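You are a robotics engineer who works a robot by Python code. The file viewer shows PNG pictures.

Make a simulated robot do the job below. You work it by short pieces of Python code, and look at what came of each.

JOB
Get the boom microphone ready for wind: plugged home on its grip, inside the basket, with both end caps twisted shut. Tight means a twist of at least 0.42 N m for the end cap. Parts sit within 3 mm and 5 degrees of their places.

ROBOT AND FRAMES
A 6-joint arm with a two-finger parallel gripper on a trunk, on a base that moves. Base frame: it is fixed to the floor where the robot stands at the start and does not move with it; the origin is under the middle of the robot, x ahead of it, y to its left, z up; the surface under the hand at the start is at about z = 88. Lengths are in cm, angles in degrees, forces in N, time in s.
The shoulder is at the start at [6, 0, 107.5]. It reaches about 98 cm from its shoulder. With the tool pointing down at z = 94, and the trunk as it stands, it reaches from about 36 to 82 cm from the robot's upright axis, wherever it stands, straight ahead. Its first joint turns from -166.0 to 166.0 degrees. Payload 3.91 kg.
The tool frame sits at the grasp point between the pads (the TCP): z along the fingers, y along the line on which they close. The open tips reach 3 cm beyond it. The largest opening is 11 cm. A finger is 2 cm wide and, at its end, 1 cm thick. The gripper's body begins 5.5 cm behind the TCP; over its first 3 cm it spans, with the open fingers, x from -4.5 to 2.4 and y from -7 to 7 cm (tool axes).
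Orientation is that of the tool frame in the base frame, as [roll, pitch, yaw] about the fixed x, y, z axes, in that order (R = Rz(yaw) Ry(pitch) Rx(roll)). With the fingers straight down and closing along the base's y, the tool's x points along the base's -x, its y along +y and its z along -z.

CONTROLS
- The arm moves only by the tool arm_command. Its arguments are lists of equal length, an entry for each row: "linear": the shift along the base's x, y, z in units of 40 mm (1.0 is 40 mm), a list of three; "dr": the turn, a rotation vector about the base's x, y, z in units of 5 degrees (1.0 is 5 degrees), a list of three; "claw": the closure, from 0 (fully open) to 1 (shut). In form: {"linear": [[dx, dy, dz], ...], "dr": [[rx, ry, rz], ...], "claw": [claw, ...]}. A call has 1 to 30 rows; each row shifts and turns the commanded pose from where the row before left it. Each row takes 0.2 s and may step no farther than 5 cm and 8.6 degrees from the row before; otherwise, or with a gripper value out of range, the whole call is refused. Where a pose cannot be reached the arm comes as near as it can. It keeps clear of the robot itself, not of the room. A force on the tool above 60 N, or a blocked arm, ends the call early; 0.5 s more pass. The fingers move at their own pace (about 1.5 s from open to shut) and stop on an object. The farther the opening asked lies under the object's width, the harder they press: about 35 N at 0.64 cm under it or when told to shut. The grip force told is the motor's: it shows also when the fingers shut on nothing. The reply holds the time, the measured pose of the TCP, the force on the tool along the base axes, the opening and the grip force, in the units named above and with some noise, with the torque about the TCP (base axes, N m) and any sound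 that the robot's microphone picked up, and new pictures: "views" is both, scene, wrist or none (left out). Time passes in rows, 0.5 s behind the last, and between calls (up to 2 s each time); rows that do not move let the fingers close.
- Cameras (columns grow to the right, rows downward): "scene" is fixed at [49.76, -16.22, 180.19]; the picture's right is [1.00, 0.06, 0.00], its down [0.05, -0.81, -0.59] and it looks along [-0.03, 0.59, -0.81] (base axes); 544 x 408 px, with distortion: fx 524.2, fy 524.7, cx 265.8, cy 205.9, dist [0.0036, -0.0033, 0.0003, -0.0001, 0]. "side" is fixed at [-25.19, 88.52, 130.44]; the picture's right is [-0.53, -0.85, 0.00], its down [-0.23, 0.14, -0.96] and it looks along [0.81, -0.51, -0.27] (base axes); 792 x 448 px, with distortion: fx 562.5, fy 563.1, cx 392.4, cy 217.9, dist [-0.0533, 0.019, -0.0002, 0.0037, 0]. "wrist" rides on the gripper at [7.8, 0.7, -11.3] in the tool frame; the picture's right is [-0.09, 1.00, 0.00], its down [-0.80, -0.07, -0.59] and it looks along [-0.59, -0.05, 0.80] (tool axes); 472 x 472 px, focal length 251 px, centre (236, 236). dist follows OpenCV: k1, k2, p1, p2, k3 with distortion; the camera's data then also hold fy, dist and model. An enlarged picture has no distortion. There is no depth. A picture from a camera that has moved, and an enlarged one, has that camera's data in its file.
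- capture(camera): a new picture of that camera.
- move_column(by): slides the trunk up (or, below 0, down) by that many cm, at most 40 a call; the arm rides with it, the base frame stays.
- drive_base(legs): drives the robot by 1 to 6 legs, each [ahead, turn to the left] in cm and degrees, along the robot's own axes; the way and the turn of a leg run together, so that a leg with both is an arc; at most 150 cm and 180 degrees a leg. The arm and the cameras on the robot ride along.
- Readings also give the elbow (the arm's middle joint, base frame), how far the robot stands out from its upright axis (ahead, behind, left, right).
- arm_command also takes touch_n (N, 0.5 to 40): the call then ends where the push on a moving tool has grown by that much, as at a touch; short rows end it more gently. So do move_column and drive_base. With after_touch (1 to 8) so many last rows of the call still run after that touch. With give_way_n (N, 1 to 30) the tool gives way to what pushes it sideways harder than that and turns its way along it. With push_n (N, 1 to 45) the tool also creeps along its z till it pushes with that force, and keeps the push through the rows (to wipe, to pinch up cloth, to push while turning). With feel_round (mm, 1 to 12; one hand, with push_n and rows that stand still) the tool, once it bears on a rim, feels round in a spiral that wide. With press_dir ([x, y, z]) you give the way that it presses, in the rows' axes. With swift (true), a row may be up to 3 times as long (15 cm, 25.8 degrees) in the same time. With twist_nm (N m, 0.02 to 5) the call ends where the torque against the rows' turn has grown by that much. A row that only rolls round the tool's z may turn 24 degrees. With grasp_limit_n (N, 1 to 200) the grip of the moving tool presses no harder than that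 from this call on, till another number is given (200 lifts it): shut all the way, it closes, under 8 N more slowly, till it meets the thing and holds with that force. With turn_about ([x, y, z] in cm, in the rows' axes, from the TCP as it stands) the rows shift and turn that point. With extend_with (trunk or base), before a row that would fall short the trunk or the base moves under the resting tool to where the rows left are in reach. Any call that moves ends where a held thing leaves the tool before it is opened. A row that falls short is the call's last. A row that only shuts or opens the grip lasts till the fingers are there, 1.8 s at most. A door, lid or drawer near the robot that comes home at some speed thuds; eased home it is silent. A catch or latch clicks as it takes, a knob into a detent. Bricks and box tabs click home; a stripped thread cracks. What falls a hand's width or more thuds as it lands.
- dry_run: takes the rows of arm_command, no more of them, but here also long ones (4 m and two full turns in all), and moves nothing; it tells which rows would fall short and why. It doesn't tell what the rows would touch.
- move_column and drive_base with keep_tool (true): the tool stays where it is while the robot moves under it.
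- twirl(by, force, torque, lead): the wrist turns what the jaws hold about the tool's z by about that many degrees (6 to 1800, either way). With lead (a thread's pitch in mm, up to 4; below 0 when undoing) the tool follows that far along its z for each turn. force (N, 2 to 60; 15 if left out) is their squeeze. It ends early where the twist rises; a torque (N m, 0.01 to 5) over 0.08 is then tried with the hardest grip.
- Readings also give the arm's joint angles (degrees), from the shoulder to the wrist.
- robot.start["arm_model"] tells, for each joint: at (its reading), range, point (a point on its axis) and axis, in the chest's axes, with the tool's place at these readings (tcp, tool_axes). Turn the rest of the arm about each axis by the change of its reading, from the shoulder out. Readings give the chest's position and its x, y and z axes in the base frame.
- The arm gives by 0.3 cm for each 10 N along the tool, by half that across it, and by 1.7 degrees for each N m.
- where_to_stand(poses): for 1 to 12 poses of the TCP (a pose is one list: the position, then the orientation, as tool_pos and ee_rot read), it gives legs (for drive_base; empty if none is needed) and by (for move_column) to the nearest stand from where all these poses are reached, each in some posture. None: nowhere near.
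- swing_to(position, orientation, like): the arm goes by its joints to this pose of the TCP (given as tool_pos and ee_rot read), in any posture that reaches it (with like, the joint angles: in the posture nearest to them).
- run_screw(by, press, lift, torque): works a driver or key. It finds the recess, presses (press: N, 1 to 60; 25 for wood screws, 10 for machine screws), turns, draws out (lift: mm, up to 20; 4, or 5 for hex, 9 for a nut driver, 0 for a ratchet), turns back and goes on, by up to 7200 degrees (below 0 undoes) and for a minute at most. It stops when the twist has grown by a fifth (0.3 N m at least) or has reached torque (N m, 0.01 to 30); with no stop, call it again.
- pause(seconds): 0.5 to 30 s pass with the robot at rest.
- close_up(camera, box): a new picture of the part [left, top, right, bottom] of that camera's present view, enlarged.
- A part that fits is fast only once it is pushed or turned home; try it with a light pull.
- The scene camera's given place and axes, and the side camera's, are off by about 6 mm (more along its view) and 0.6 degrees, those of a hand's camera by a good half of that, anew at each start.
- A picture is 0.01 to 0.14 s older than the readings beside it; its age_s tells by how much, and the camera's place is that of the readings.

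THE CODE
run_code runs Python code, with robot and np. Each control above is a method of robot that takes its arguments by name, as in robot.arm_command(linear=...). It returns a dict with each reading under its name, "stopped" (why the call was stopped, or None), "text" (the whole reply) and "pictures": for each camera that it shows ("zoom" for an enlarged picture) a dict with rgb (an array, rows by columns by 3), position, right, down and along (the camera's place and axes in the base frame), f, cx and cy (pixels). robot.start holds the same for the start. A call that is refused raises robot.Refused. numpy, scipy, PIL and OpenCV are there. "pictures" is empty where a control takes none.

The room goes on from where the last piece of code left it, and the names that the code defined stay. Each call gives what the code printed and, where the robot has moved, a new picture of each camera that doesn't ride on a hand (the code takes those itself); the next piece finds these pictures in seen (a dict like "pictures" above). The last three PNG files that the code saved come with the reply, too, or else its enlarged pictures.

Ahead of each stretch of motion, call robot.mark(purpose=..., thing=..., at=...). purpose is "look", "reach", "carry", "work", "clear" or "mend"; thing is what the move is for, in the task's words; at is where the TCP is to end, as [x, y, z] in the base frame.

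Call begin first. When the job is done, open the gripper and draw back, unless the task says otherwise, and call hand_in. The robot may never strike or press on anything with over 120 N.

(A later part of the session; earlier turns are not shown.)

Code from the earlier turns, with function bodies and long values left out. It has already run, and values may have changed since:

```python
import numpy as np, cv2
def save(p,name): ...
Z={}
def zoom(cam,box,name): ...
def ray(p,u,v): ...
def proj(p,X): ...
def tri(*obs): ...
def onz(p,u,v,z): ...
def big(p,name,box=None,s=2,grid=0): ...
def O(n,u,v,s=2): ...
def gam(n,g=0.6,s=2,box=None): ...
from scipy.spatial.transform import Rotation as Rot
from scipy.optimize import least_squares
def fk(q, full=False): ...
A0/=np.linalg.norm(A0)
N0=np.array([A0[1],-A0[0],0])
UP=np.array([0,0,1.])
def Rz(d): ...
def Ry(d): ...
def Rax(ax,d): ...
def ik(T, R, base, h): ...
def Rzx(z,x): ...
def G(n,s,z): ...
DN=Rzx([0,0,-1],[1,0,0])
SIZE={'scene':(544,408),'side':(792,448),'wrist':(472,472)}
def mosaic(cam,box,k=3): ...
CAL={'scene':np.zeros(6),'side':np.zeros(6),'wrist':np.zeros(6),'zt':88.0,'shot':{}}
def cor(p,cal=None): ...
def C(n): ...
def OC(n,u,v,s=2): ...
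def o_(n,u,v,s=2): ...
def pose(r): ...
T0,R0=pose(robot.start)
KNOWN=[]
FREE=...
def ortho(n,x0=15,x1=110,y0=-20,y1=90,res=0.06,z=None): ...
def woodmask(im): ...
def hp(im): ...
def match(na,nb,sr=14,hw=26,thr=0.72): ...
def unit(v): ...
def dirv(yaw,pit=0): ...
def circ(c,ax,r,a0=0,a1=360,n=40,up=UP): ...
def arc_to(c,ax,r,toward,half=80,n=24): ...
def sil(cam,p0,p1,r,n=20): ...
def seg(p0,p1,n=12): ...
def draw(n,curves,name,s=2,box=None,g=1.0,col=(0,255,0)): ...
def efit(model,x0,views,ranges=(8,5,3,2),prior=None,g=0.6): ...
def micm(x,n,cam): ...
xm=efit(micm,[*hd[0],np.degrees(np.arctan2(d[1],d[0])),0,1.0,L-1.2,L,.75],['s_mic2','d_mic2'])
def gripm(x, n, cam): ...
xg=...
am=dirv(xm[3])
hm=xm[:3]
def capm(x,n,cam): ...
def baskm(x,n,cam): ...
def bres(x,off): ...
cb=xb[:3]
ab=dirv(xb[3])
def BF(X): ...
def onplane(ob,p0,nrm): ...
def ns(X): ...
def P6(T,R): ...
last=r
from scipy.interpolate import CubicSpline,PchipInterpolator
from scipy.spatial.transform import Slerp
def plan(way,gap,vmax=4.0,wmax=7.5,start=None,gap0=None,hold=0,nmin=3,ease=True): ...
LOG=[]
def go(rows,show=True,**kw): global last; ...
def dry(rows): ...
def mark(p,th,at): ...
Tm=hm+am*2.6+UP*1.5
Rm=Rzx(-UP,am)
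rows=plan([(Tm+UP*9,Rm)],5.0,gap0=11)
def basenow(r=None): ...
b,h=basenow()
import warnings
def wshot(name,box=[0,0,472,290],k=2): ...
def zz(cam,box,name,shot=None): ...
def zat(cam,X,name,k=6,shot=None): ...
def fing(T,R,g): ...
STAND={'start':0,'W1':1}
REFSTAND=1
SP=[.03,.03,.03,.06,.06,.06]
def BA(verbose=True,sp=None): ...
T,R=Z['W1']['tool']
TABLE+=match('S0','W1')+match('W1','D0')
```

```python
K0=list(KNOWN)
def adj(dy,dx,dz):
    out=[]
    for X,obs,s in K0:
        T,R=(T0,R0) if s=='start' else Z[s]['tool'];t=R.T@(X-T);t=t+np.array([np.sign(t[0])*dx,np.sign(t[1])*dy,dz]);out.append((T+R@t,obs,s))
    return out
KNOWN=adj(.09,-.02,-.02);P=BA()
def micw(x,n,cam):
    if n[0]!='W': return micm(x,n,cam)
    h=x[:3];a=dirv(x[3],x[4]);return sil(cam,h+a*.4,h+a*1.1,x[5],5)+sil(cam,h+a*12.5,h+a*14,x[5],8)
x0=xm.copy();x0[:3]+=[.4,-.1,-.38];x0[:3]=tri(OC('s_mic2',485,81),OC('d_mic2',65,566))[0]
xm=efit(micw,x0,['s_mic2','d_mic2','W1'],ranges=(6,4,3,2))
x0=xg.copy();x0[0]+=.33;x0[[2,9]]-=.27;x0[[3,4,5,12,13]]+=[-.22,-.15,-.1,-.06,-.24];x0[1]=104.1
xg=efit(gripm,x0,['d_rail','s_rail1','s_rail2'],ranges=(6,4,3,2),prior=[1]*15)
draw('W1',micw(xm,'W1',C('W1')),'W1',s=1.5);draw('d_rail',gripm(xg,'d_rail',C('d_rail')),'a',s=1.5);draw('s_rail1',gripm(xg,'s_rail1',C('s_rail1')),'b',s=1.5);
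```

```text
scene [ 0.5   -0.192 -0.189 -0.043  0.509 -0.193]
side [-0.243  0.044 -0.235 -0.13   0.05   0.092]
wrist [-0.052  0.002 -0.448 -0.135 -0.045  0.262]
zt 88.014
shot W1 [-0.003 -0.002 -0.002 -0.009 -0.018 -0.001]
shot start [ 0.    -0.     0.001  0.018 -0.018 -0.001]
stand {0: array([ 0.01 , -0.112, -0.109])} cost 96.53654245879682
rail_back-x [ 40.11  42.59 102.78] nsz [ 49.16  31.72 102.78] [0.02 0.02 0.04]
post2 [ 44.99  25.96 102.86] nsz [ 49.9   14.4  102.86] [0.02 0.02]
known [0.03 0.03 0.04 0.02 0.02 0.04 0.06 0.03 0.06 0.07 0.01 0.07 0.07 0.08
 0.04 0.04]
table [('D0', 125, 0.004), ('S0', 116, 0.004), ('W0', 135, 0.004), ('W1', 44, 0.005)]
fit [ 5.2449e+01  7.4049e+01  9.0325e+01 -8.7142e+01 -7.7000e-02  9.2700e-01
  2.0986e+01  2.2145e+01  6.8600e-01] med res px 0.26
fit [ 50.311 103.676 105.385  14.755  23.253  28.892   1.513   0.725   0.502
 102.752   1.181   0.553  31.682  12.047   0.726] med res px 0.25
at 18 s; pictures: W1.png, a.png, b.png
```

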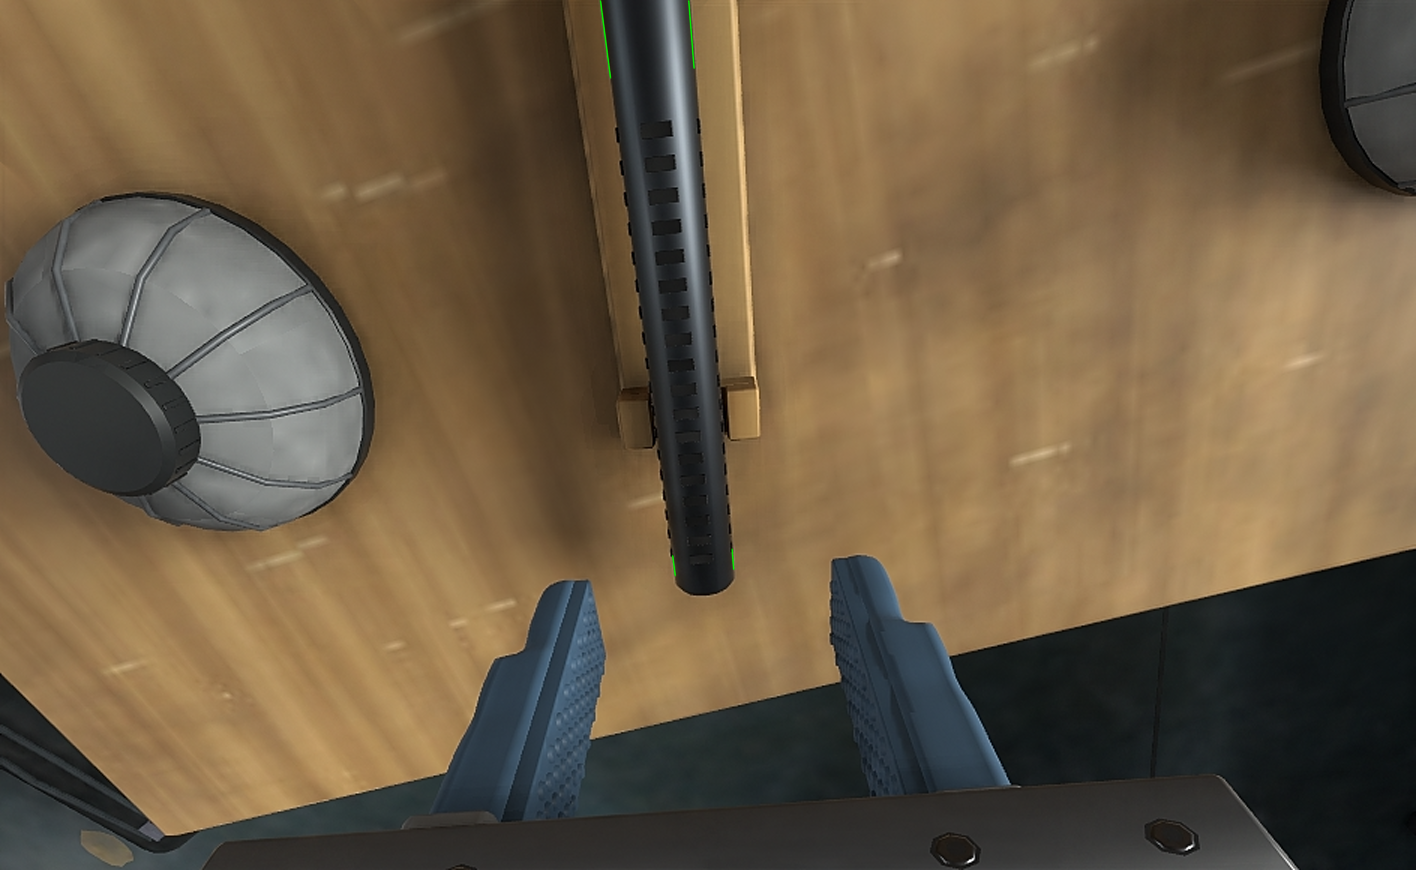

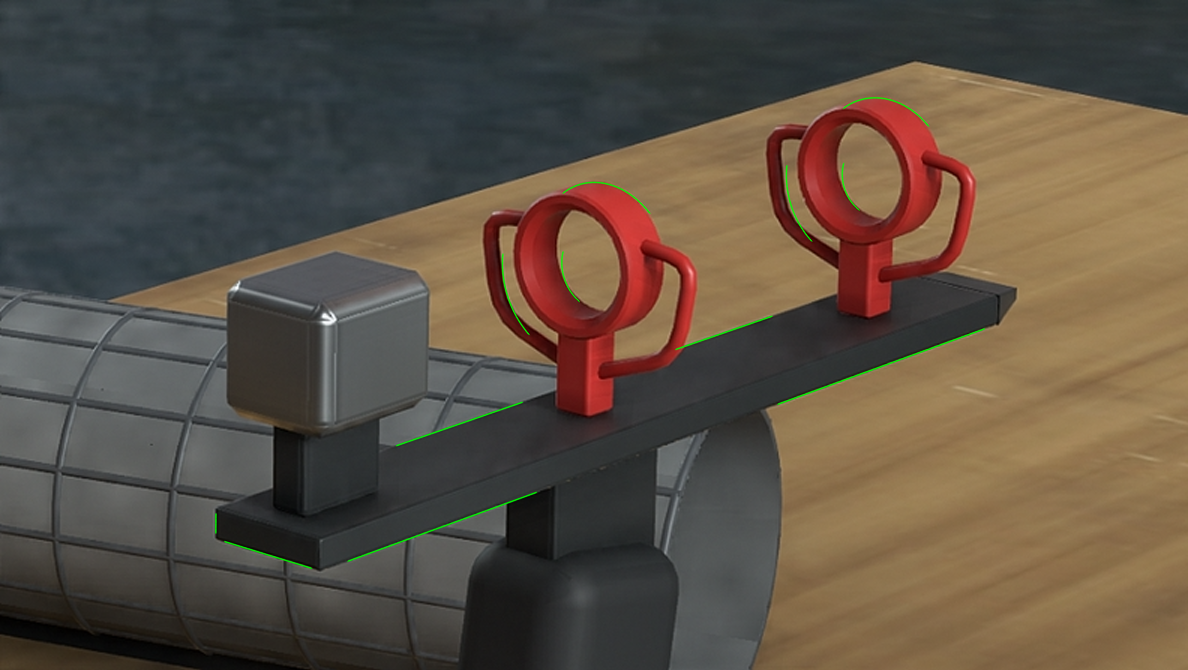

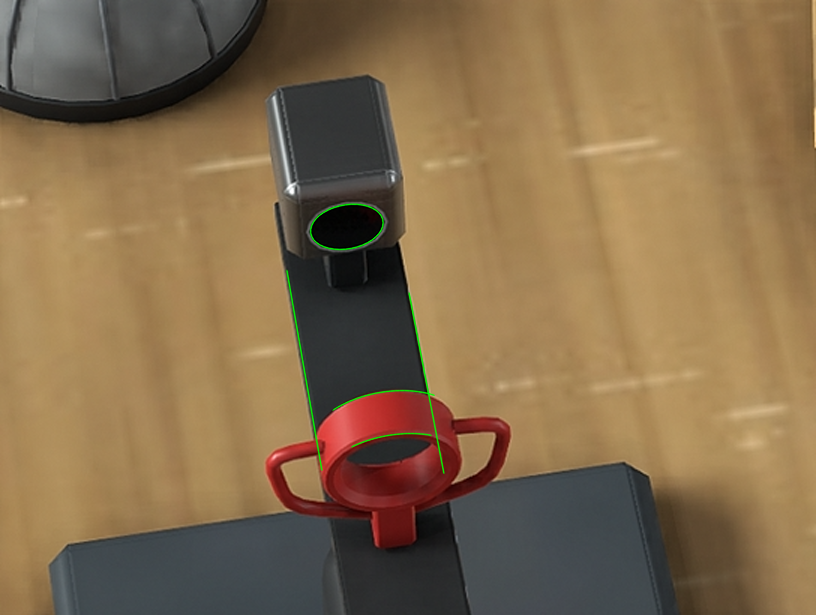

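```python
def gripm(x,n,cam):
    a=dirv(x[1]);nn=np.array([a[1],-a[0],0]);o=G(x[0],20,0)
    F=lambda dn,s,z:o+nn*dn+a*(s-20)+UP*z
    z=x[2];Ro,Ri,hw,zt,w,th,sb,sn,rs,hi=x[6:16];cs=[]
    for s,nm in((x[3],'s_rail2'),(x[4],'s_rail1')):
        if n.startswith('s_rail') and n!=nm: continue
        c=F(0,s,z)
        if n=='d_rail':
            cs+=[arc_to(c-a*hw,a,Ro,UP-.5*nn,25),arc_to(c+a*hw,a,Ro,nn-.2*UP,30),arc_to(c-a*hw,a,Ro,-nn-.3*UP,15,8),arc_to(c-a*hi,a,Ri,nn-.4*UP,50),arc_to(c+a*hi,a,Ri,-nn+.4*UP,50)]
        else:
            cs+=[arc_to(c+a*hw,a,Ro,UP,45),arc_to(c-a*hw,a,Ro,nn-.3*UP,20,8),arc_to(c-a*hw,a,Ro,-nn-.3*UP,20,8),arc_to(c+a*hi,a,Ri,-UP,30)]
    if n=='s_rail1': cs+=[circ(F(0,x[5],z),a,rs),seg(F(w,26.5,zt),F(w,30,zt)),seg(F(-w,26.5,zt),F(-w,30,zt))]
    if n=='s_rail2': cs+=[seg(F(w,sn+.2,zt),F(w,sn+2.5,zt)),seg(F(w,18,zt),F(w,21,zt)),seg(F(-w,sn+.2,zt),F(-w,sn+2.5,zt)),seg(F(-w+.2,sn,zt),F(w-.2,sn,zt))]
    if n=='d_rail': cs+=[seg(F(-w,sn+.3,zt-th),F(-w,19,zt-th)),seg(F(-w,26,zt-th),F(-w,31,zt-th)),seg(F(w,16,zt),F(w,19,zt)),seg(F(w,23.5,zt),F(w,27,zt)),seg(F(-w+.2,sb,zt-th),F(w-.2,sb,zt-th)),seg(F(w,sb,zt-th+.1),F(w,sb,zt-.1),5)]
    return cs
x0=np.r_[xg[:15],.3];x0[[2,5,6,7]]=[105.57,28.72,1.3,.95]
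xg=efit(gripm,x0,['d_rail','s_rail1','s_rail2'],ranges=(3,3,2,2),prior=[1]*16)
draw('d_rail',gripm(xg,'d_rail',C('d_rail')),'a',s=2);draw('s_rail1',gripm(xg,'s_rail1',C('s_rail1')),'b',s=2);
```

```text
fit [ 50.29  103.67  105.606  14.757  23.249  28.723   1.296   1.071   0.502
 102.757   1.189   0.544  31.701  12.044   0.723   0.466] med res px 0.24
at 18 s; pictures: a.png, b.png
```

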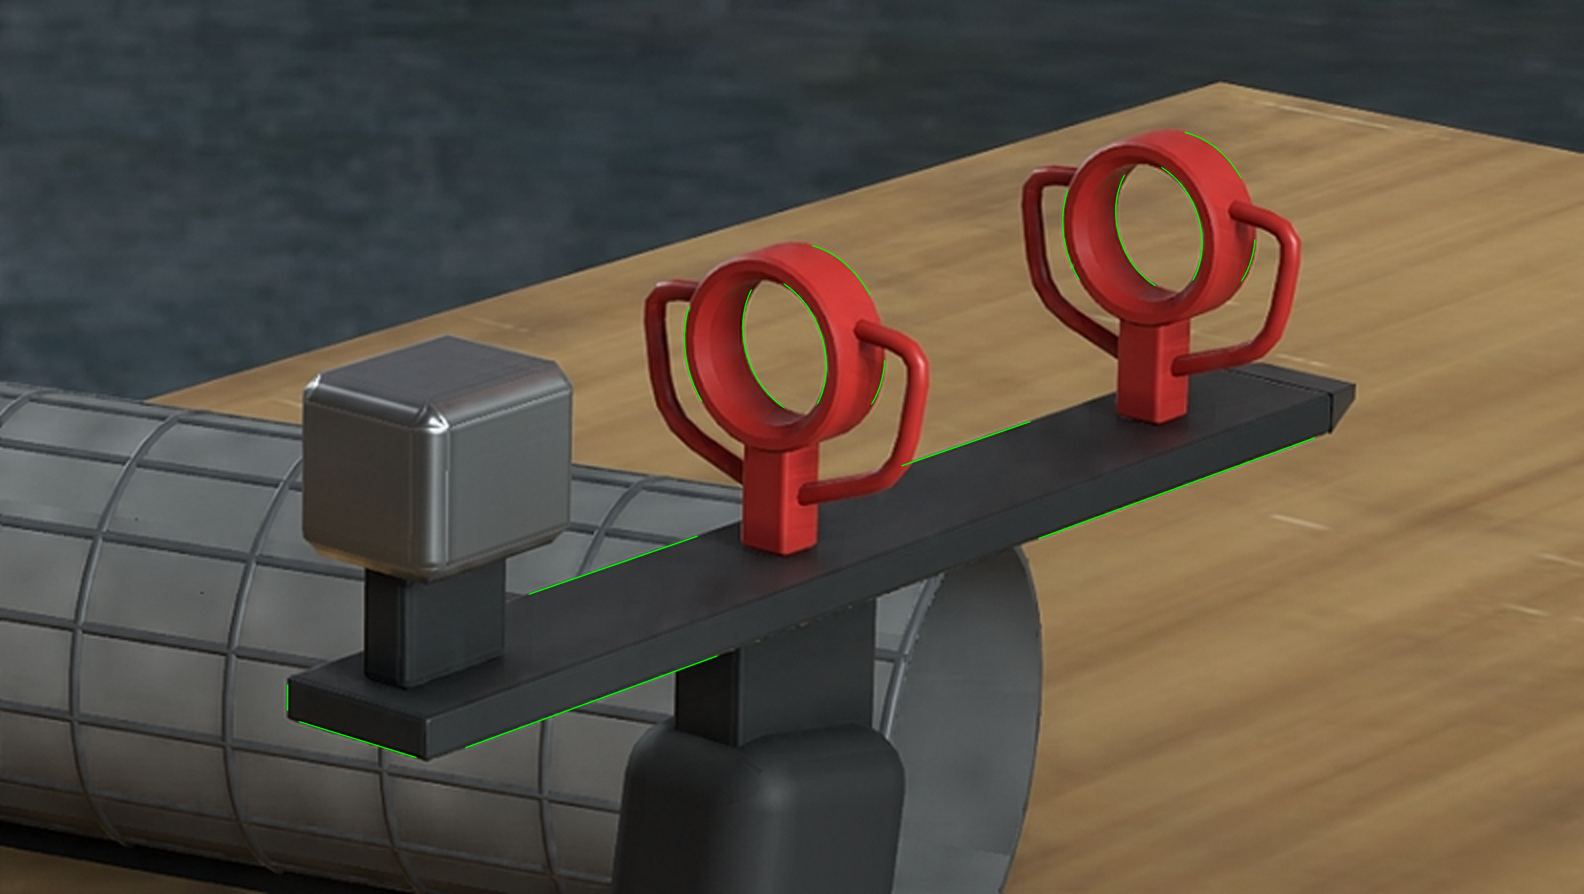

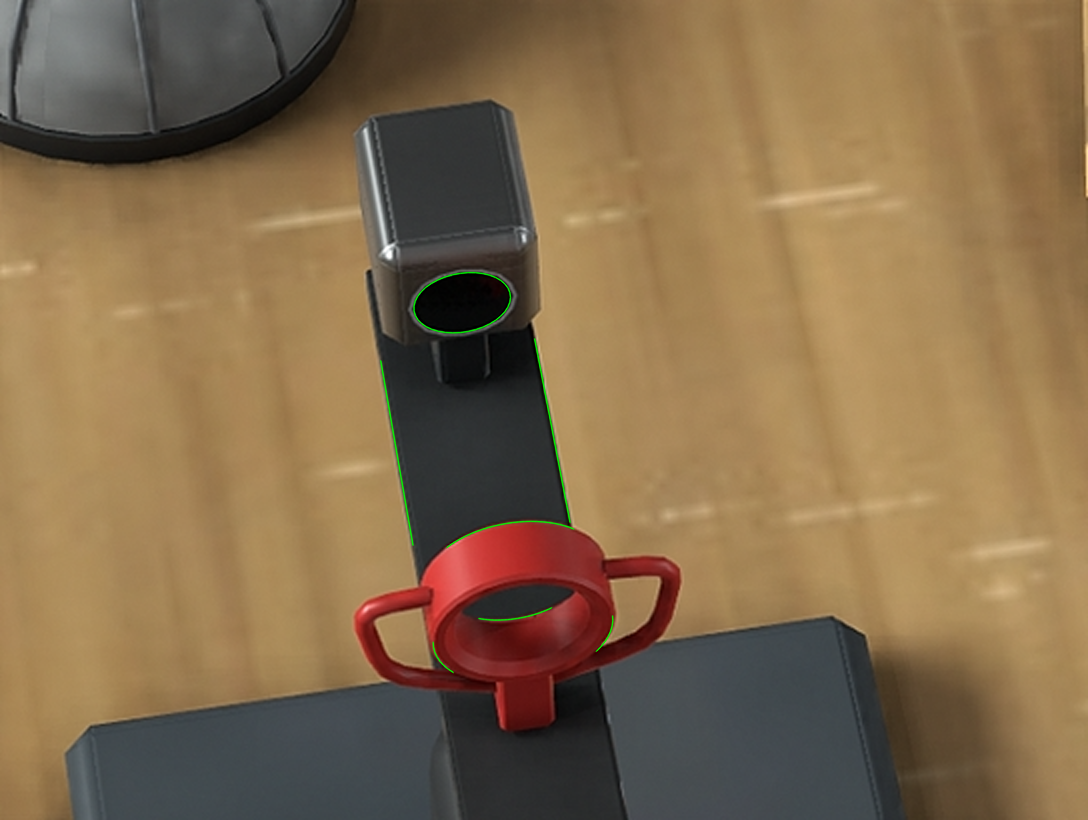

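```python
am=dirv(xm[3]);hm=xm[:3].copy()
Tm=hm+am*2.7+UP*1.5;Rm=Rzx(-UP,am)
mark('reach','microphone',Tm)
r=go(plan([(Tm+UP*3.5,Rm),(Tm,Rm)],3.4,gap0=5,vmax=2.2))
T,R=pose(last);print('err',(T-Tm).round(2))
if np.linalg.norm(T-Tm)<.25 and not r['stopped']:
    r=go(dict(linear=[[0,0,0]],dr=[[0,0,0]],claw=[1.0]))
zat('side',Tm+am*8,'d2',4);big(Z['d2'],'d2',s=1.5);wshot('W2');big(Z['W2'],'W2',s=1.2)
```

```text
t: 19.9
tool_pos: [52.55, 71.37, 91.91]
ee_rot: [180.0, 0.0, -87.1]
wrist_force: [-0.2, -0.1, -1.0]
moment: [0.02, -0.05, 0.02]
finger_gap: 3.4
gripper_force: 0.2
joint angles: [43.4, 57.7, 0.0, 59.1, 0.0, 63.2, -47.6]
elbow: [28.23, 46.73, 125.84]
joints allow a turn about the tool's z of: [220.0, -120.0]
trunk travel left (down, up): [-50.0, 11.0]
robot x, y, heading: [2.38, 15.2, 88.6]
stands out: [62.9, 26.0, 27.2, 54.3]
chest position: [2.73, 15.31, 107.44]
chest axes: [[0.023, 0.9997, -0.0001], [-0.9997, 0.023, 0.0], [0.0, 0.0001, 1.0]]
err [-0.03  0.02  0.08]
t: 20.6
tool_pos: [52.54, 71.38, 91.89]
ee_rot: [-179.9, 0.0, -87.1]
wrist_force: [-0.3, 0.5, 0.3]
mean force: [0.07, -0.16, 0.07]
moment: [0.01, 0.02, -0.03]
finger_gap: 1.79
gripper_force: 35.0
joint angles: [43.4, 57.7, 0.0, 59.1, 0.0, 63.1, -47.6]
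elbow: [28.23, 46.73, 125.84]
joints allow a turn about the tool's z of: [220.0, -120.0]
trunk travel left (down, up): [-50.0, 11.0]
robot x, y, heading: [2.38, 15.2, 88.6]
stands out: [62.9, 26.0, 27.2, 54.3]
chest position: [2.73, 15.32, 107.43]
chest axes: [[0.023, 0.9997, -0.0002], [-0.9997, 0.023, 0.0], [0.0, 0.0002, 1.0]]
at 21 s; pictures: scene, side, d2.png, W2.png
```

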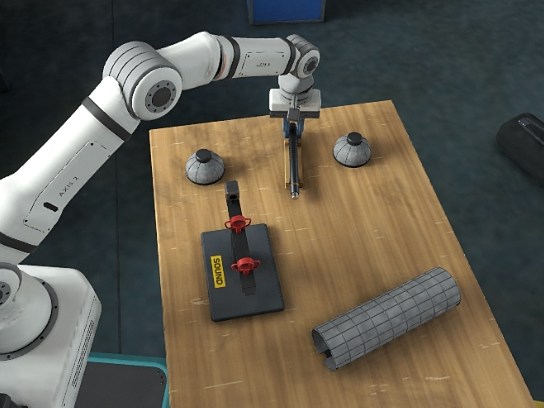

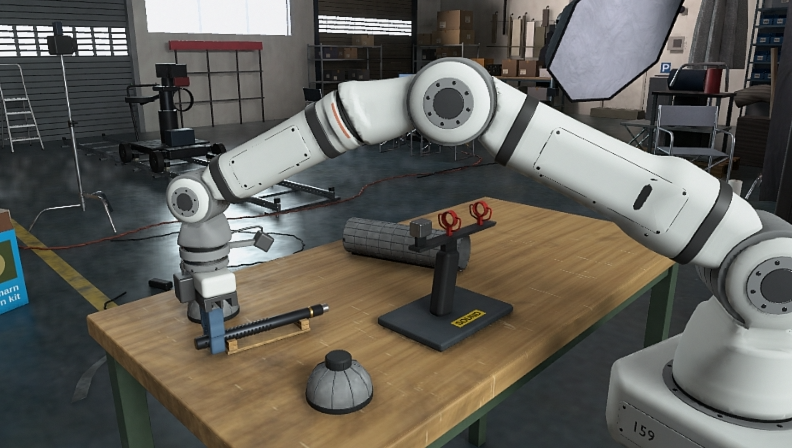

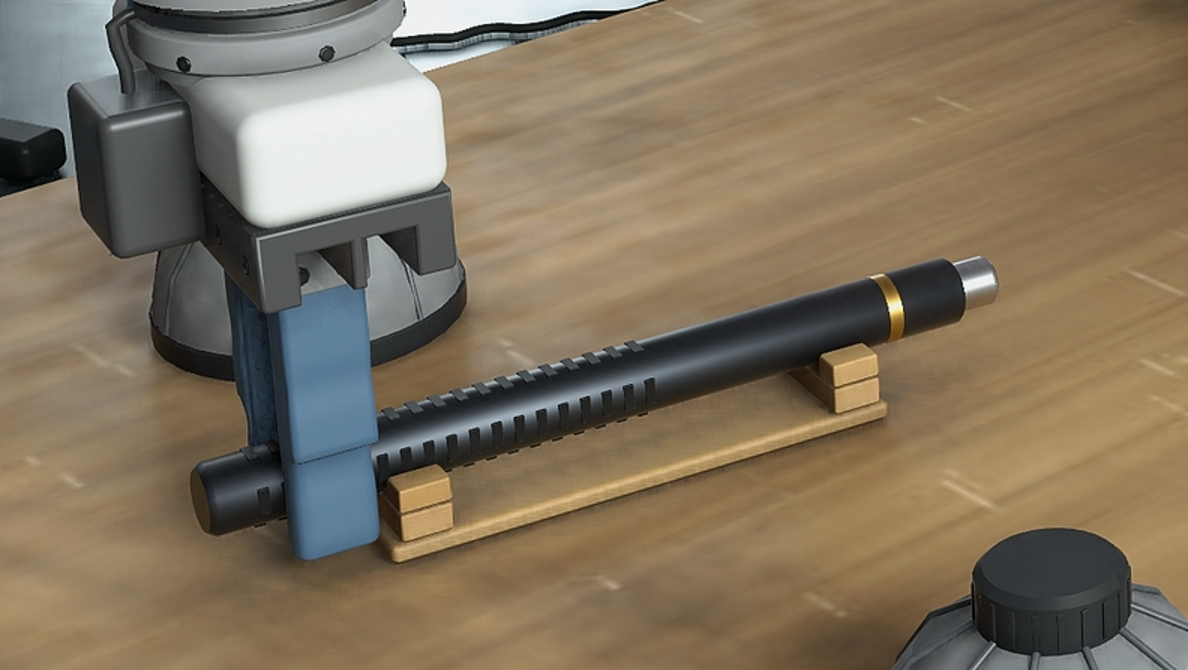

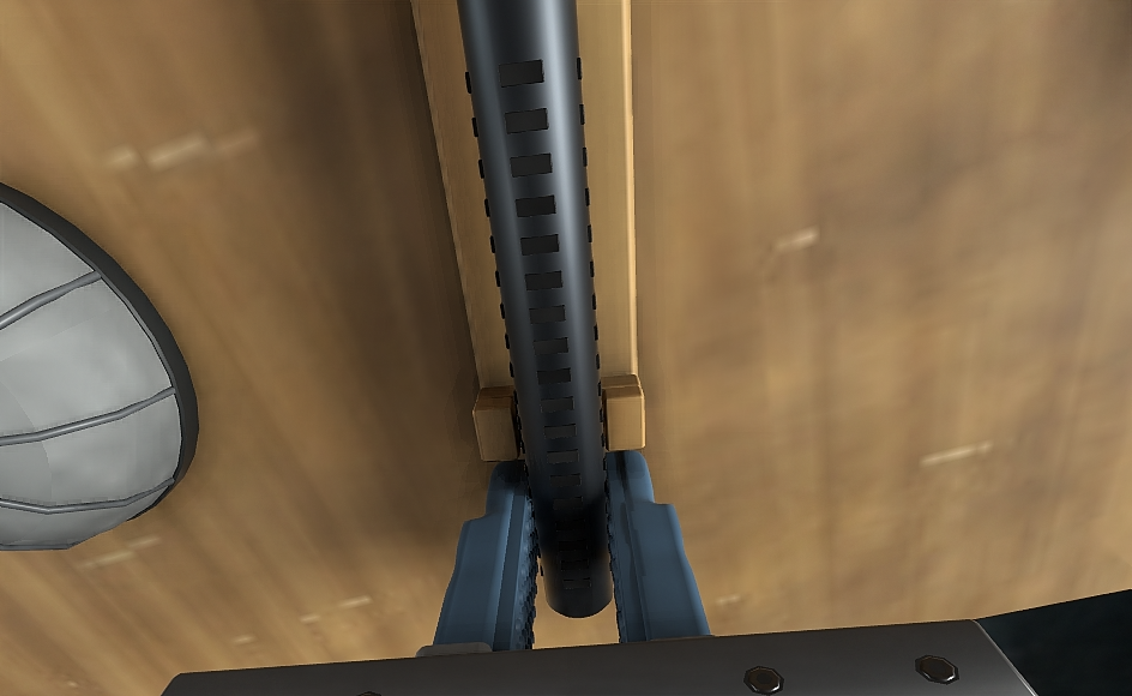

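```python
Tg,Rg=pose(last)
ag=dirv(xg[1]);ng=np.array([ag[1],-ag[0],0]);og=G(xg[0],20,0)
def F(dn,s,z): return og+ng*dn+ag*(s-20)+UP*z
def FI(X): d=np.array(X)-og;return np.round([d@ng,d@ag+20,d[2]],2)
mic_t=(Rg.T@(hm-Tg),Rg.T@am);print(mic_t)
mark('carry','microphone',F(0,-6.2,107.15))
r=go(plan([(Tg+UP*7,Rm)],0,vmax=2.5,hold=0))
T,R=pose(last)
zat('side',T+am*8,'d3',4);zat('scene',T+am*8,'s3',4)
def micheld(x,n,cam):
    h=x[:3];a=dirv(x[3],x[4]);r,Lb,Lp,rp=xm[5:9];v=cam['position']-h
    cs=sil(cam,h+a*13,h+a*(Lb-.3),r)+sil(cam,h+a*(Lb+.4),h+a*(Lp-.2),rp,6)
    if v@a<0: cs+=[arc_to(h+a*Lp,a,rp-.07,v,50),arc_to(h+a*Lb,a,r-.05,v,60),arc_to(h,a,r-.15,-v,70)]
    else: cs+=[arc_to(h+a*Lp,a,rp-.08,-v,70)]
    if cam['cam']=='side': cs+=sil(cam,h+a*.4,h+a*1.0,r,5)
    return cs
def micguess():
    T,R=pose(last);a=R@mic_t[1];return np.r_[T+R@mic_t[0],np.degrees(np.arctan2(a[1],a[0])),np.degrees(np.arcsin(a[2]))]
x0=micguess();print(x0)
x=efit(micheld,x0,['d3','s3'],ranges=(12,8,4,2))
for n in('d3','s3'): draw(n,micheld(x,n,C(n)),n,s=1.5)
```

```text
(array([-2.67066952, -0.04175114,  1.56471895]), array([ 9.99999736e-01,  7.26781661e-04, -1.26847458e-06]))
t: 22.1
tool_pos: [52.34, 71.48, 98.68]
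ee_rot: [-180.0, 0.4, -87.1]
wrist_force: [0.1, -0.6, -1.7]
moment: [0.14, -0.03, 0.0]
finger_gap: 1.79
gripper_force: 35.3
joint angles: [43.4, 53.5, 0.0, 56.4, 0.2, 69.9, -47.7]
elbow: [27.12, 45.9, 128.5]
joints allow a turn about the tool's z of: [220.0, -120.0]
trunk travel left (down, up): [-50.0, 11.0]
robot x, y, heading: [2.38, 15.2, 88.6]
stands out: [62.8, 26.0, 27.2, 54.2]
chest position: [2.75, 15.33, 107.43]
chest axes: [[0.023, 0.9997, -0.0004], [-0.9997, 0.023, 0.0002], [0.0002, 0.0004, 1.0]]
[ 52.24603128  74.16020638  97.13396382 -87.14164254  -0.39992722]
fit [ 52.32   74.08   97.28  -86.909  -0.314] med res px 0.27
at 22 s; pictures: scene, side, d3.png, s3.png
```

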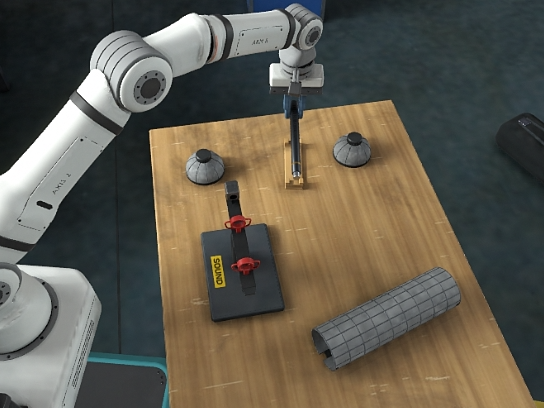

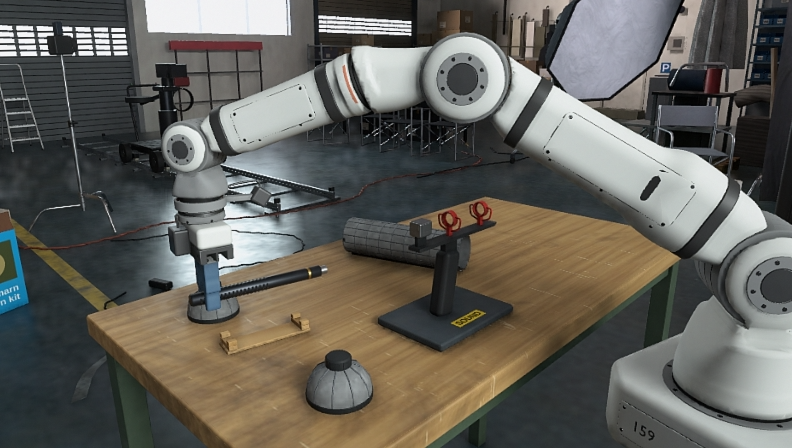

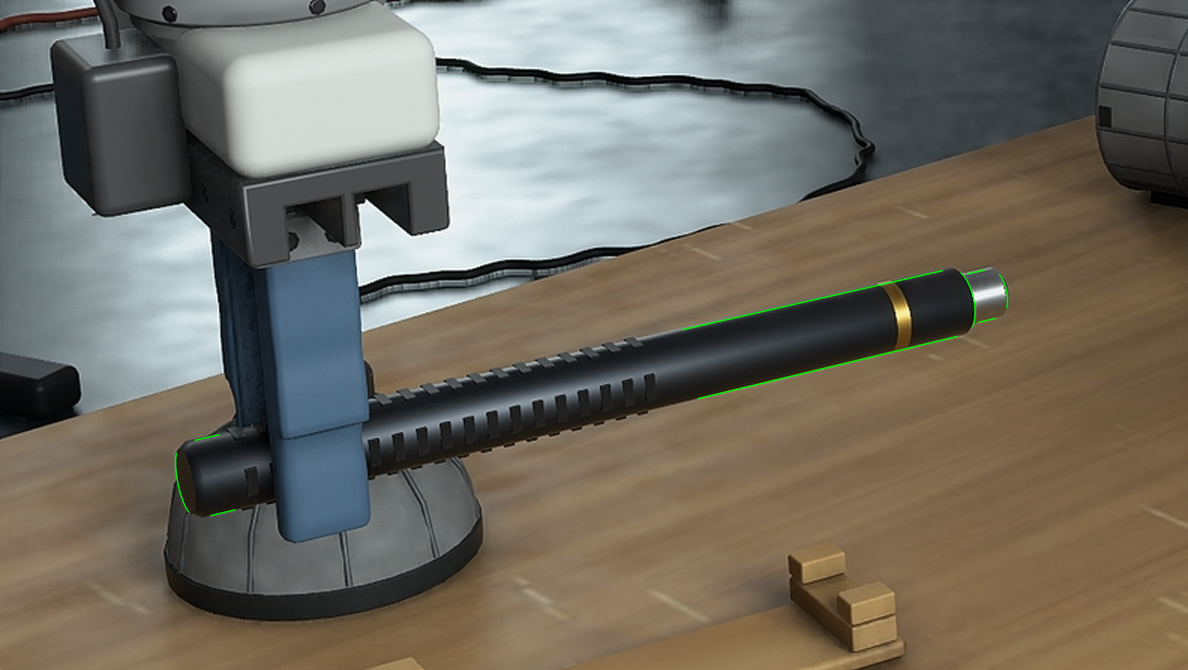

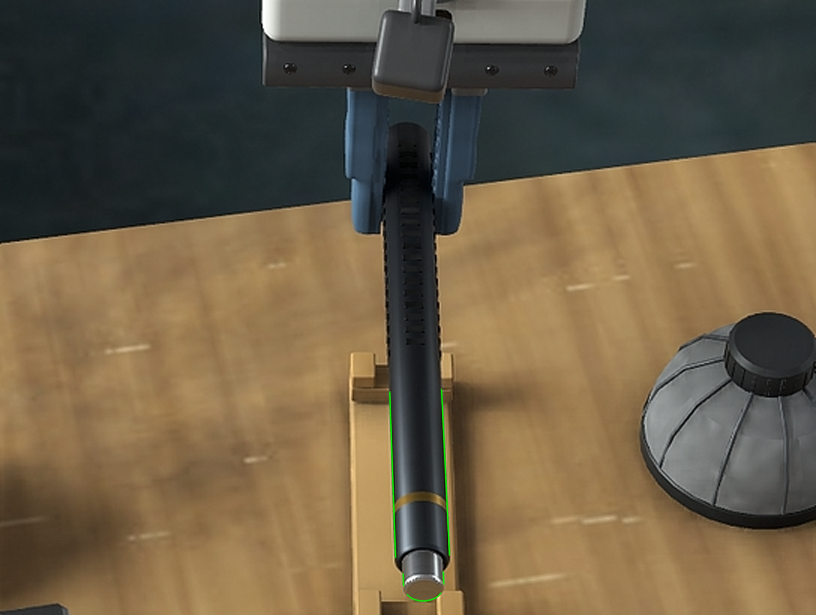

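```python
def DNy(az): return Rzx(-UP,dirv(az))
def rollout(rows,start=None):
    T,R=start or pose(last);out=[]
    for l,d in zip(rows['linear'],rows['dr']):
        T=T+4*np.array(l);R=Rot.from_rotvec(np.radians(5*np.array(d))).as_matrix()@R;out.append((T,R))
    return out
BOX=[((-2.7,14.2,102.7),(2.7,15.3,106.95)),((-2.7,22.7,102.7),(2.7,23.8,106.95)),((-1.2,28.7,102.7),(1.2,31.8,106.8)),((-1.2,10.8,102.2),(1.2,31.8,102.8)),((-1.8,19,88),(1.8,27,102.2))]
def gdist(Pts):
    Q=np.stack([(Pts-og)@ng,(Pts-og)@ag+20,Pts[:,2]],1)
    return min(np.linalg.norm(np.maximum(np.maximum(np.array(a)-Q,Q-np.array(b)),0),axis=1).min() for a,b in BOX)
Tpre=F(0,-7.0,107.1);Rpre=DNy(xg[1])
rows=plan([([56.5,61,110],DNy(255)),([60,34,113],DNy(185)),([54,7,111.5],DNy(115)),(Tpre,Rpre)],0,vmax=4.2,wmax=7.8)
dry(rows)
b,h=basenow()
for T,R in rollout(rows):
    pts=T+R@mic_t[0]+np.outer(np.linspace(0,22.1,40),R@mic_t[1]);print(T.round(1),round(gdist(pts)-.95,1),ik(T,R,b,h)[0].round(0))
```

```text
26 every row is in reach
[52.7 70.7 99.8] 13.2 [ 44.  52.   0.  57.   0.  70. -47.]
[ 53.4  69.2 101.9] 11.8 [ 45.  50.   0.  58.   0.  72. -46.]
[ 54.5  66.9 105.1] 10.3 [ 47.  48.   0.  58.   0.  75. -44.]
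[ 55.6  64.3 108. ] 9.2 [ 50.  45.   0.  58.   0.  77. -41.]
[ 56.5  60.9 110. ] 7.7 [ 52.  42.   0.  60.   0.  78. -38.]
[ 57.1  58.1 110.6] 5.2 [ 55.  40.   0.  63.   0.  77. -33.]
[ 57.7  55.2 111.2] 3.4 [ 57.  38.   0.  66.   0.  76. -28.]
[ 58.2  52.3 111.7] 2.4 [ 59.  36.   0.  68.   0.  76. -23.]
[ 58.7  49.4 112.1] 2.6 [ 62.  34.   0.  70.   0.  75. -18.]
[ 59.1  46.4 112.4] 2.9 [ 65.  33.   0.  72.   0.  75. -13.]
[ 59.5  43.4 112.6] 3.2 [67. 31.  0. 74.  0. 74. -8.]
[ 59.7  40.4 112.8] 3.4 [70. 30.  0. 76.  0. 74. -3.]
[ 59.9  37.5 113. ] 3.5 [73. 29.  0. 78.  0. 73.  2.]
[ 60.   34.5 113. ] 3.7 [76. 28.  0. 79.  0. 73.  7.]
[ 59.9  31.5 113. ] 3.8 [79. 27.  0. 81.  0. 72. 11.]
[ 59.7  28.2 113. ] 4.0 [82. 26.  0. 83.  0. 71. 16.]
[ 59.4  24.9 112.9] 3.5 [85. 25.  0. 84.  0. 71. 20.]
[ 58.9  21.5 112.8] 3.3 [89. 24.  0. 86.  0. 70. 24.]
[ 58.2  18.2 112.7] 3.2 [92. 24.  0. 87.  0. 69. 28.]
[ 57.4  15.  112.5] 3.0 [95. 23.  0. 88.  0. 69. 33.]
[ 56.6  12.1 112.3] 2.8 [98. 22.  0. 89.  0. 68. 37.]
[ 55.6   9.6 112. ] 2.5 [101.  22.   0.  91.   0.  67.  42.]
[ 54.4   7.6 111.6] 2.3 [104.  21.   0.  92.   0.  67.  47.]
[ 52.8   6.2 110.3] 1.4 [106.  20.   0.  96.   0.  64.  53.]
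[ 51.2   5.5 108.2] 0.8 [107.  19.   0. 101.  -0.  60.  56.]
[ 50.4   5.2 107.1] 0.8 [107.  19.   0. 103.  -0.  58.  58.]
at 22 s; pictures: scene, side
```

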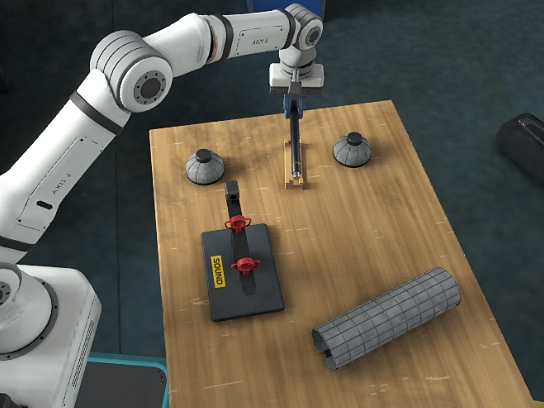

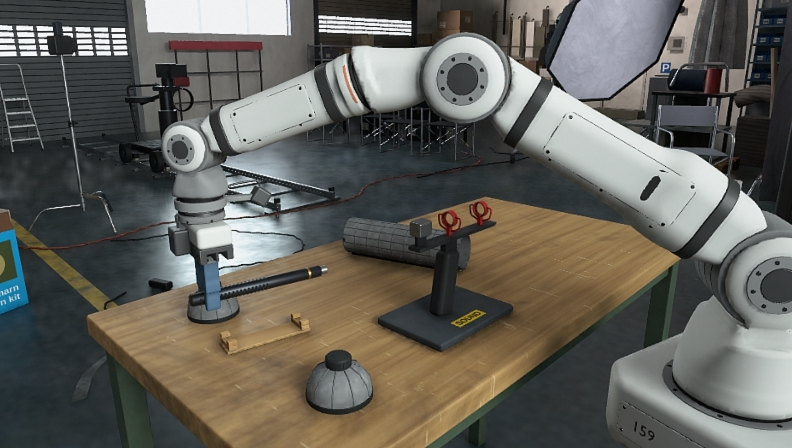

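```python
Tpre=F(0,-7.4,107.15)
mark('carry','microphone',Tpre)
rows=plan([([56.5,61,111],DNy(255)),([60,34,114],DNy(185)),([54,6.3,112.3],DNy(115)),(Tpre,Rpre)],0,vmax=4.2,wmax=7.8)
r=go(rows);T,R=pose(last);print('err',(T-Tpre).round(2),FI(T))
zat('side',F(0,7,105.6),'d4',5);zat('scene',F(0,9,105.6),'s4',5)
def micin(x,n,cam,s0=6,s1=None):
    h=x[:3];a=dirv(x[3],x[4]);r,Lb,Lp,rp=xm[5:9];v=cam['position']-h
    cs=sil(cam,h+a*12.3,h+a*(Lb-.3),r)
    if cam['cam']=='side': cs+=sil(cam,h+a*5,h+a*12,r+.03)
    if cam['cam']=='scene': cs+=[arc_to(h+a*Lp,a,rp-.08,v,60)]
    return cs
x0=micguess();print(x0,FI(x0[:3]))
for n in('d4','s4'): draw(n,micin(x0,n,C(n))+gripm(xg,'d_rail' if n=='d4' else 's_rail2',C(n)),n,s=2)
```

```text
t: 27.6
tool_pos: [50.6, 4.71, 107.31]
ee_rot: [179.8, 0.2, 103.8]
wrist_force: [-0.3, 0.5, -0.7]
moment: [-0.19, -0.03, -0.03]
finger_gap: 1.79
gripper_force: 35.2
joint angles: [107.7, 19.5, 0.0, 102.2, 0.0, 58.1, 57.3]
elbow: [18.54, 15.78, 143.93]
joints allow a turn about the tool's z of: [110.0, -230.0]
trunk travel left (down, up): [-50.0, 11.0]
robot x, y, heading: [2.38, 15.2, 88.6]
stands out: [26.0, 26.0, 27.2, 54.1]
chest position: [2.74, 15.29, 107.44]
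chest axes: [[0.0231, 0.9997, 0.0], [-0.9997, 0.0231, 0.0001], [0.0001, -0.0001, 1.0]]
err [ 0.1  -0.15  0.16] [ 6.0000e-02 -7.5700e+00  1.0731e+02]
[ 51.20310162   2.10247625 105.75447676 103.75835873  -0.19978191] [ 3.0000e-02 -1.0250e+01  1.0575e+02]
at 28 s; pictures: scene, side, d4.png, s4.png
```

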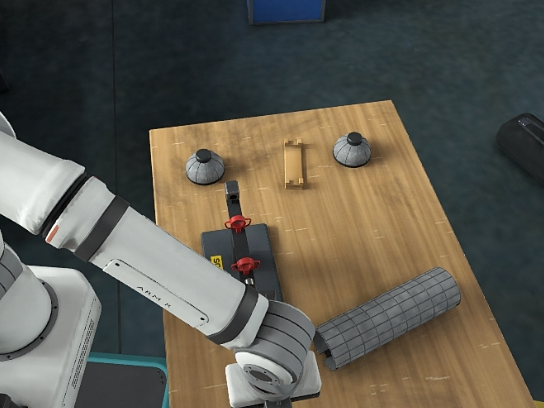

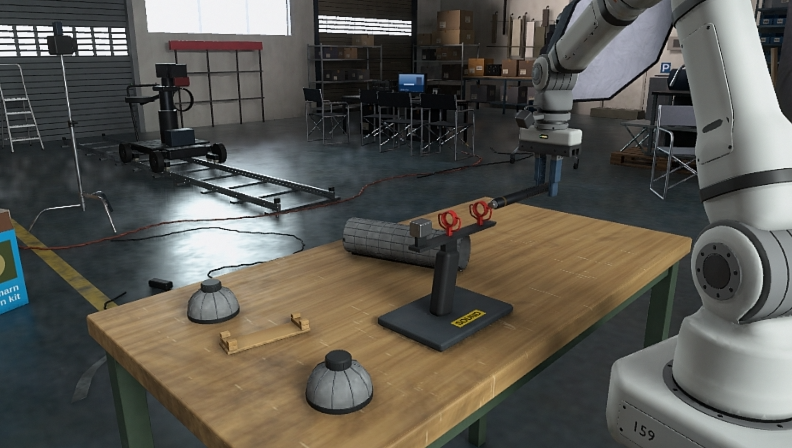

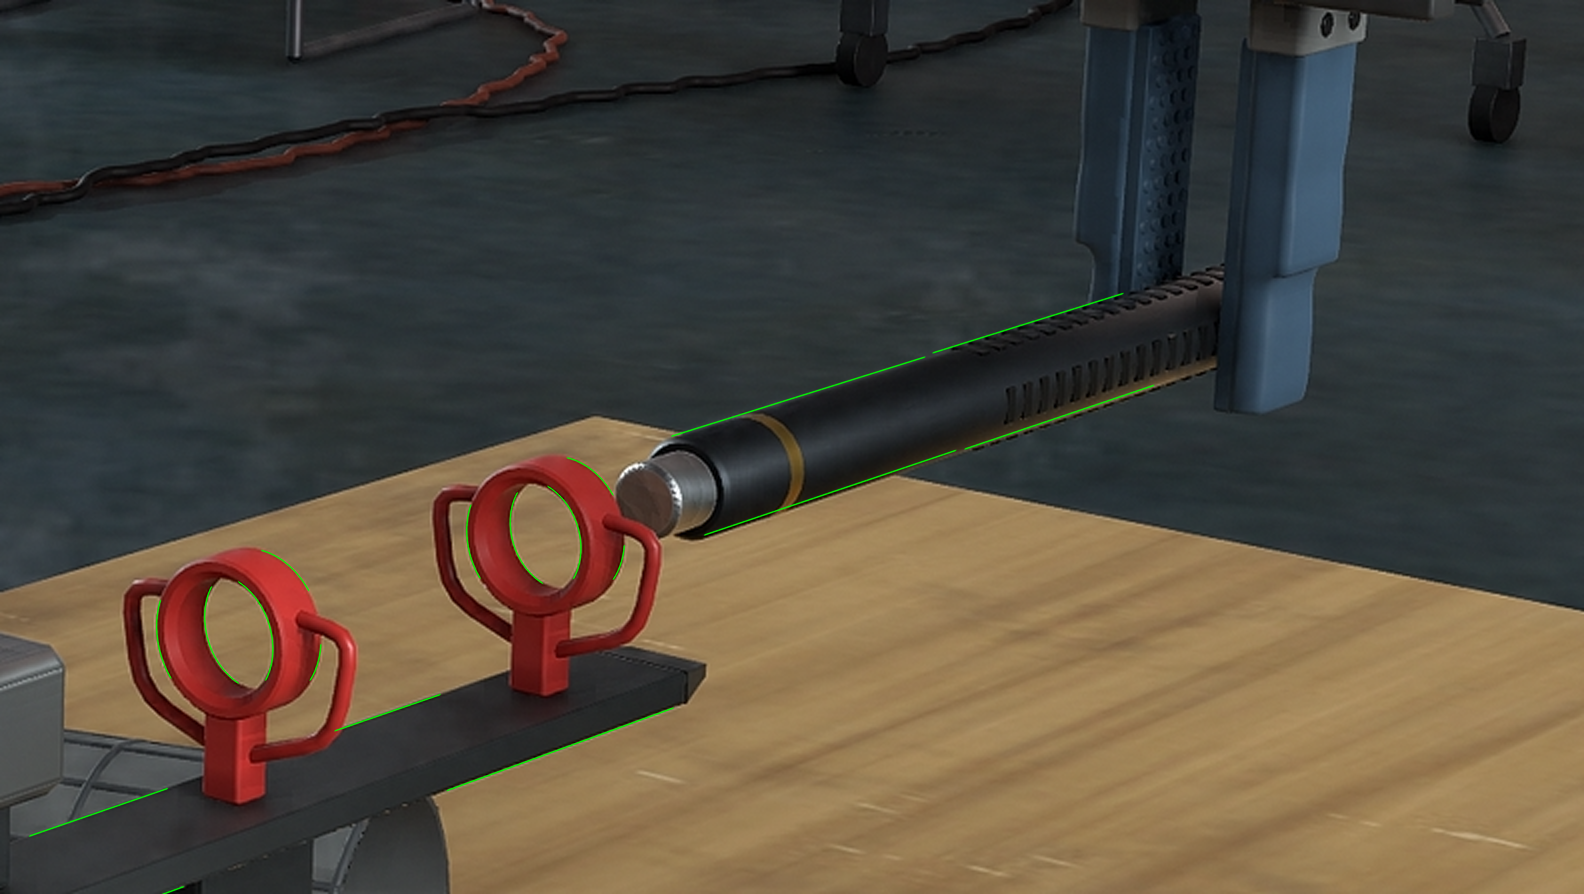

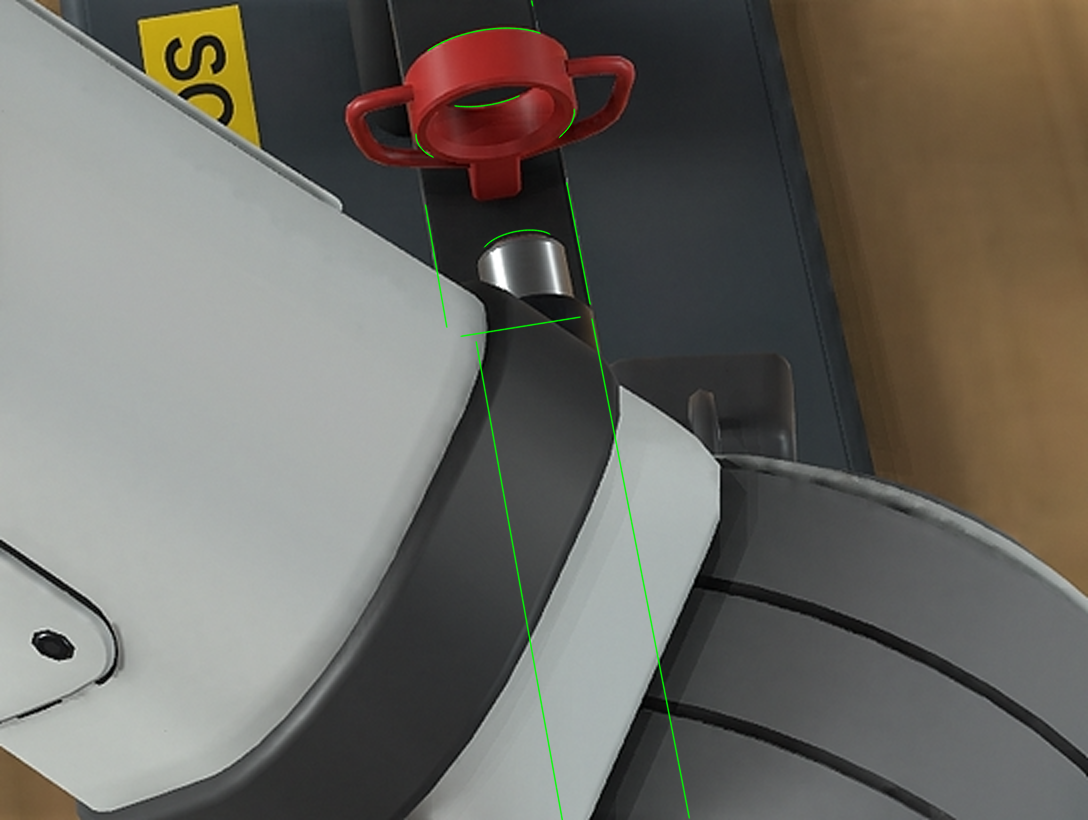

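```python
wshot('W3');STAND['W3']=1;STAND['W2']=1
TABLE+=match('S0','W3')+match('W3','D0')+match('S0','W2')
P=BA()
V3=['d_rail','s_rail1','s_rail2']
def regrip():
    global xg,ag,ng,og
    xg=efit(gripm,xg,V3,ranges=(4,3,2,2),prior=[1]*16);ag=dirv(xg[1]);ng=np.array([ag[1],-ag[0],0]);og=G(xg[0],20,0)
regrip()
def micin(x,n,cam):
    h=x[:3];a=dirv(x[3],x[4]);r,Lb,Lp,rp=xm[5:9];v=cam['position']-h
    if cam['cam']=='side': return sil(cam,h+a*12.3,h+a*(Lb-.6),r)+sil(cam,h+a*5.5,h+a*12,r+.02)+[arc_to(h+a*(Lp-.1),a,rp,UP+ng,40),arc_to(h+a*(Lb-.05),a,r,UP+ng,30)]
    if cam['cam']=='scene': return [arc_to(h+a*(Lp-.1),a,rp,v,50)]+sil(cam,h+a*(Lp-.6),h+a*(Lp-.15),rp,6)
    return sil(cam,h+a*.4,h+a*1.1,r,5)+sil(cam,h+a*4.5,h+a*11.5,r+.01,30)
x=efit(micin,micguess(),['d4','s4','W3'],ranges=(6,4,3,2))
print('head',FI(x[:3]),'tip',FI(x[:3]+dirv(x[3],x[4])*xm[7]),'axis z',xg[2],'yaw',xg[1])
draw('W3',micin(x,'W3',C('W3')),'W3',s=1.3)
for n in('d4','s4'): draw(n,micin(x,n,C(n)),n,s=3,box='auto')
```

```text
S0 W3 5
W3 D0 32
S0 W2 11
scene [ 0.63  -0.323 -0.118 -0.068  0.473 -0.264]
side [-0.203 -0.001 -0.146 -0.13  -0.032  0.076]
wrist [-0.066 -0.013 -0.421 -0.161 -0.009  0.222]
zt 88.072
shot W1 [ 0.009  0.017  0.048  0.038 -0.03   0.016]
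shot W2 [-0.009 -0.016  0.013 -0.004  0.021 -0.015]
shot W3 [-0.005 -0.004 -0.087  0.029  0.028  0.005]
shot start [ 0.    -0.     0.025  0.021 -0.017 -0.001]
stand {0: array([ 0.094, -0.06 , -0.085])} cost 117.65408244911337
rail_back-x [ 40.17  42.65 102.83] nsz [ 49.23  31.76 102.83] [0.02 0.03 0.04]
post2 [ 45.07  26.04 102.91] nsz [ 50.    14.47 102.91] [0.02 0.02]
known [0.03 0.02 0.04 0.02 0.02 0.05 0.05 0.02 0.05 0.06 0.03 0.07 0.06 0.07
 0.06 0.04]
table [('D0', 157, 0.005), ('S0', 132, 0.004), ('W0', 135, 0.004), ('W1', 44, 0.005), ('W2', 11, 0.003), ('W3', 37, 0.004)]
fit [ 50.378 103.73  105.65   14.829  23.31   28.777   1.313   1.067   0.479
 102.81    1.19    0.55   31.745  12.037   0.722   0.46 ] med res px 0.25
fit [ 51.331   2.205 105.81  104.122  -0.463] med res px 0.68
head [ 6.0000e-02 -1.0180e+01  1.0581e+02] tip [-9.0000e-02  1.1970e+01  1.0563e+02] axis z 105.64981732519102 yaw 103.73048333590775
at 28 s; pictures: W3.png, d4.png, s4.png
```

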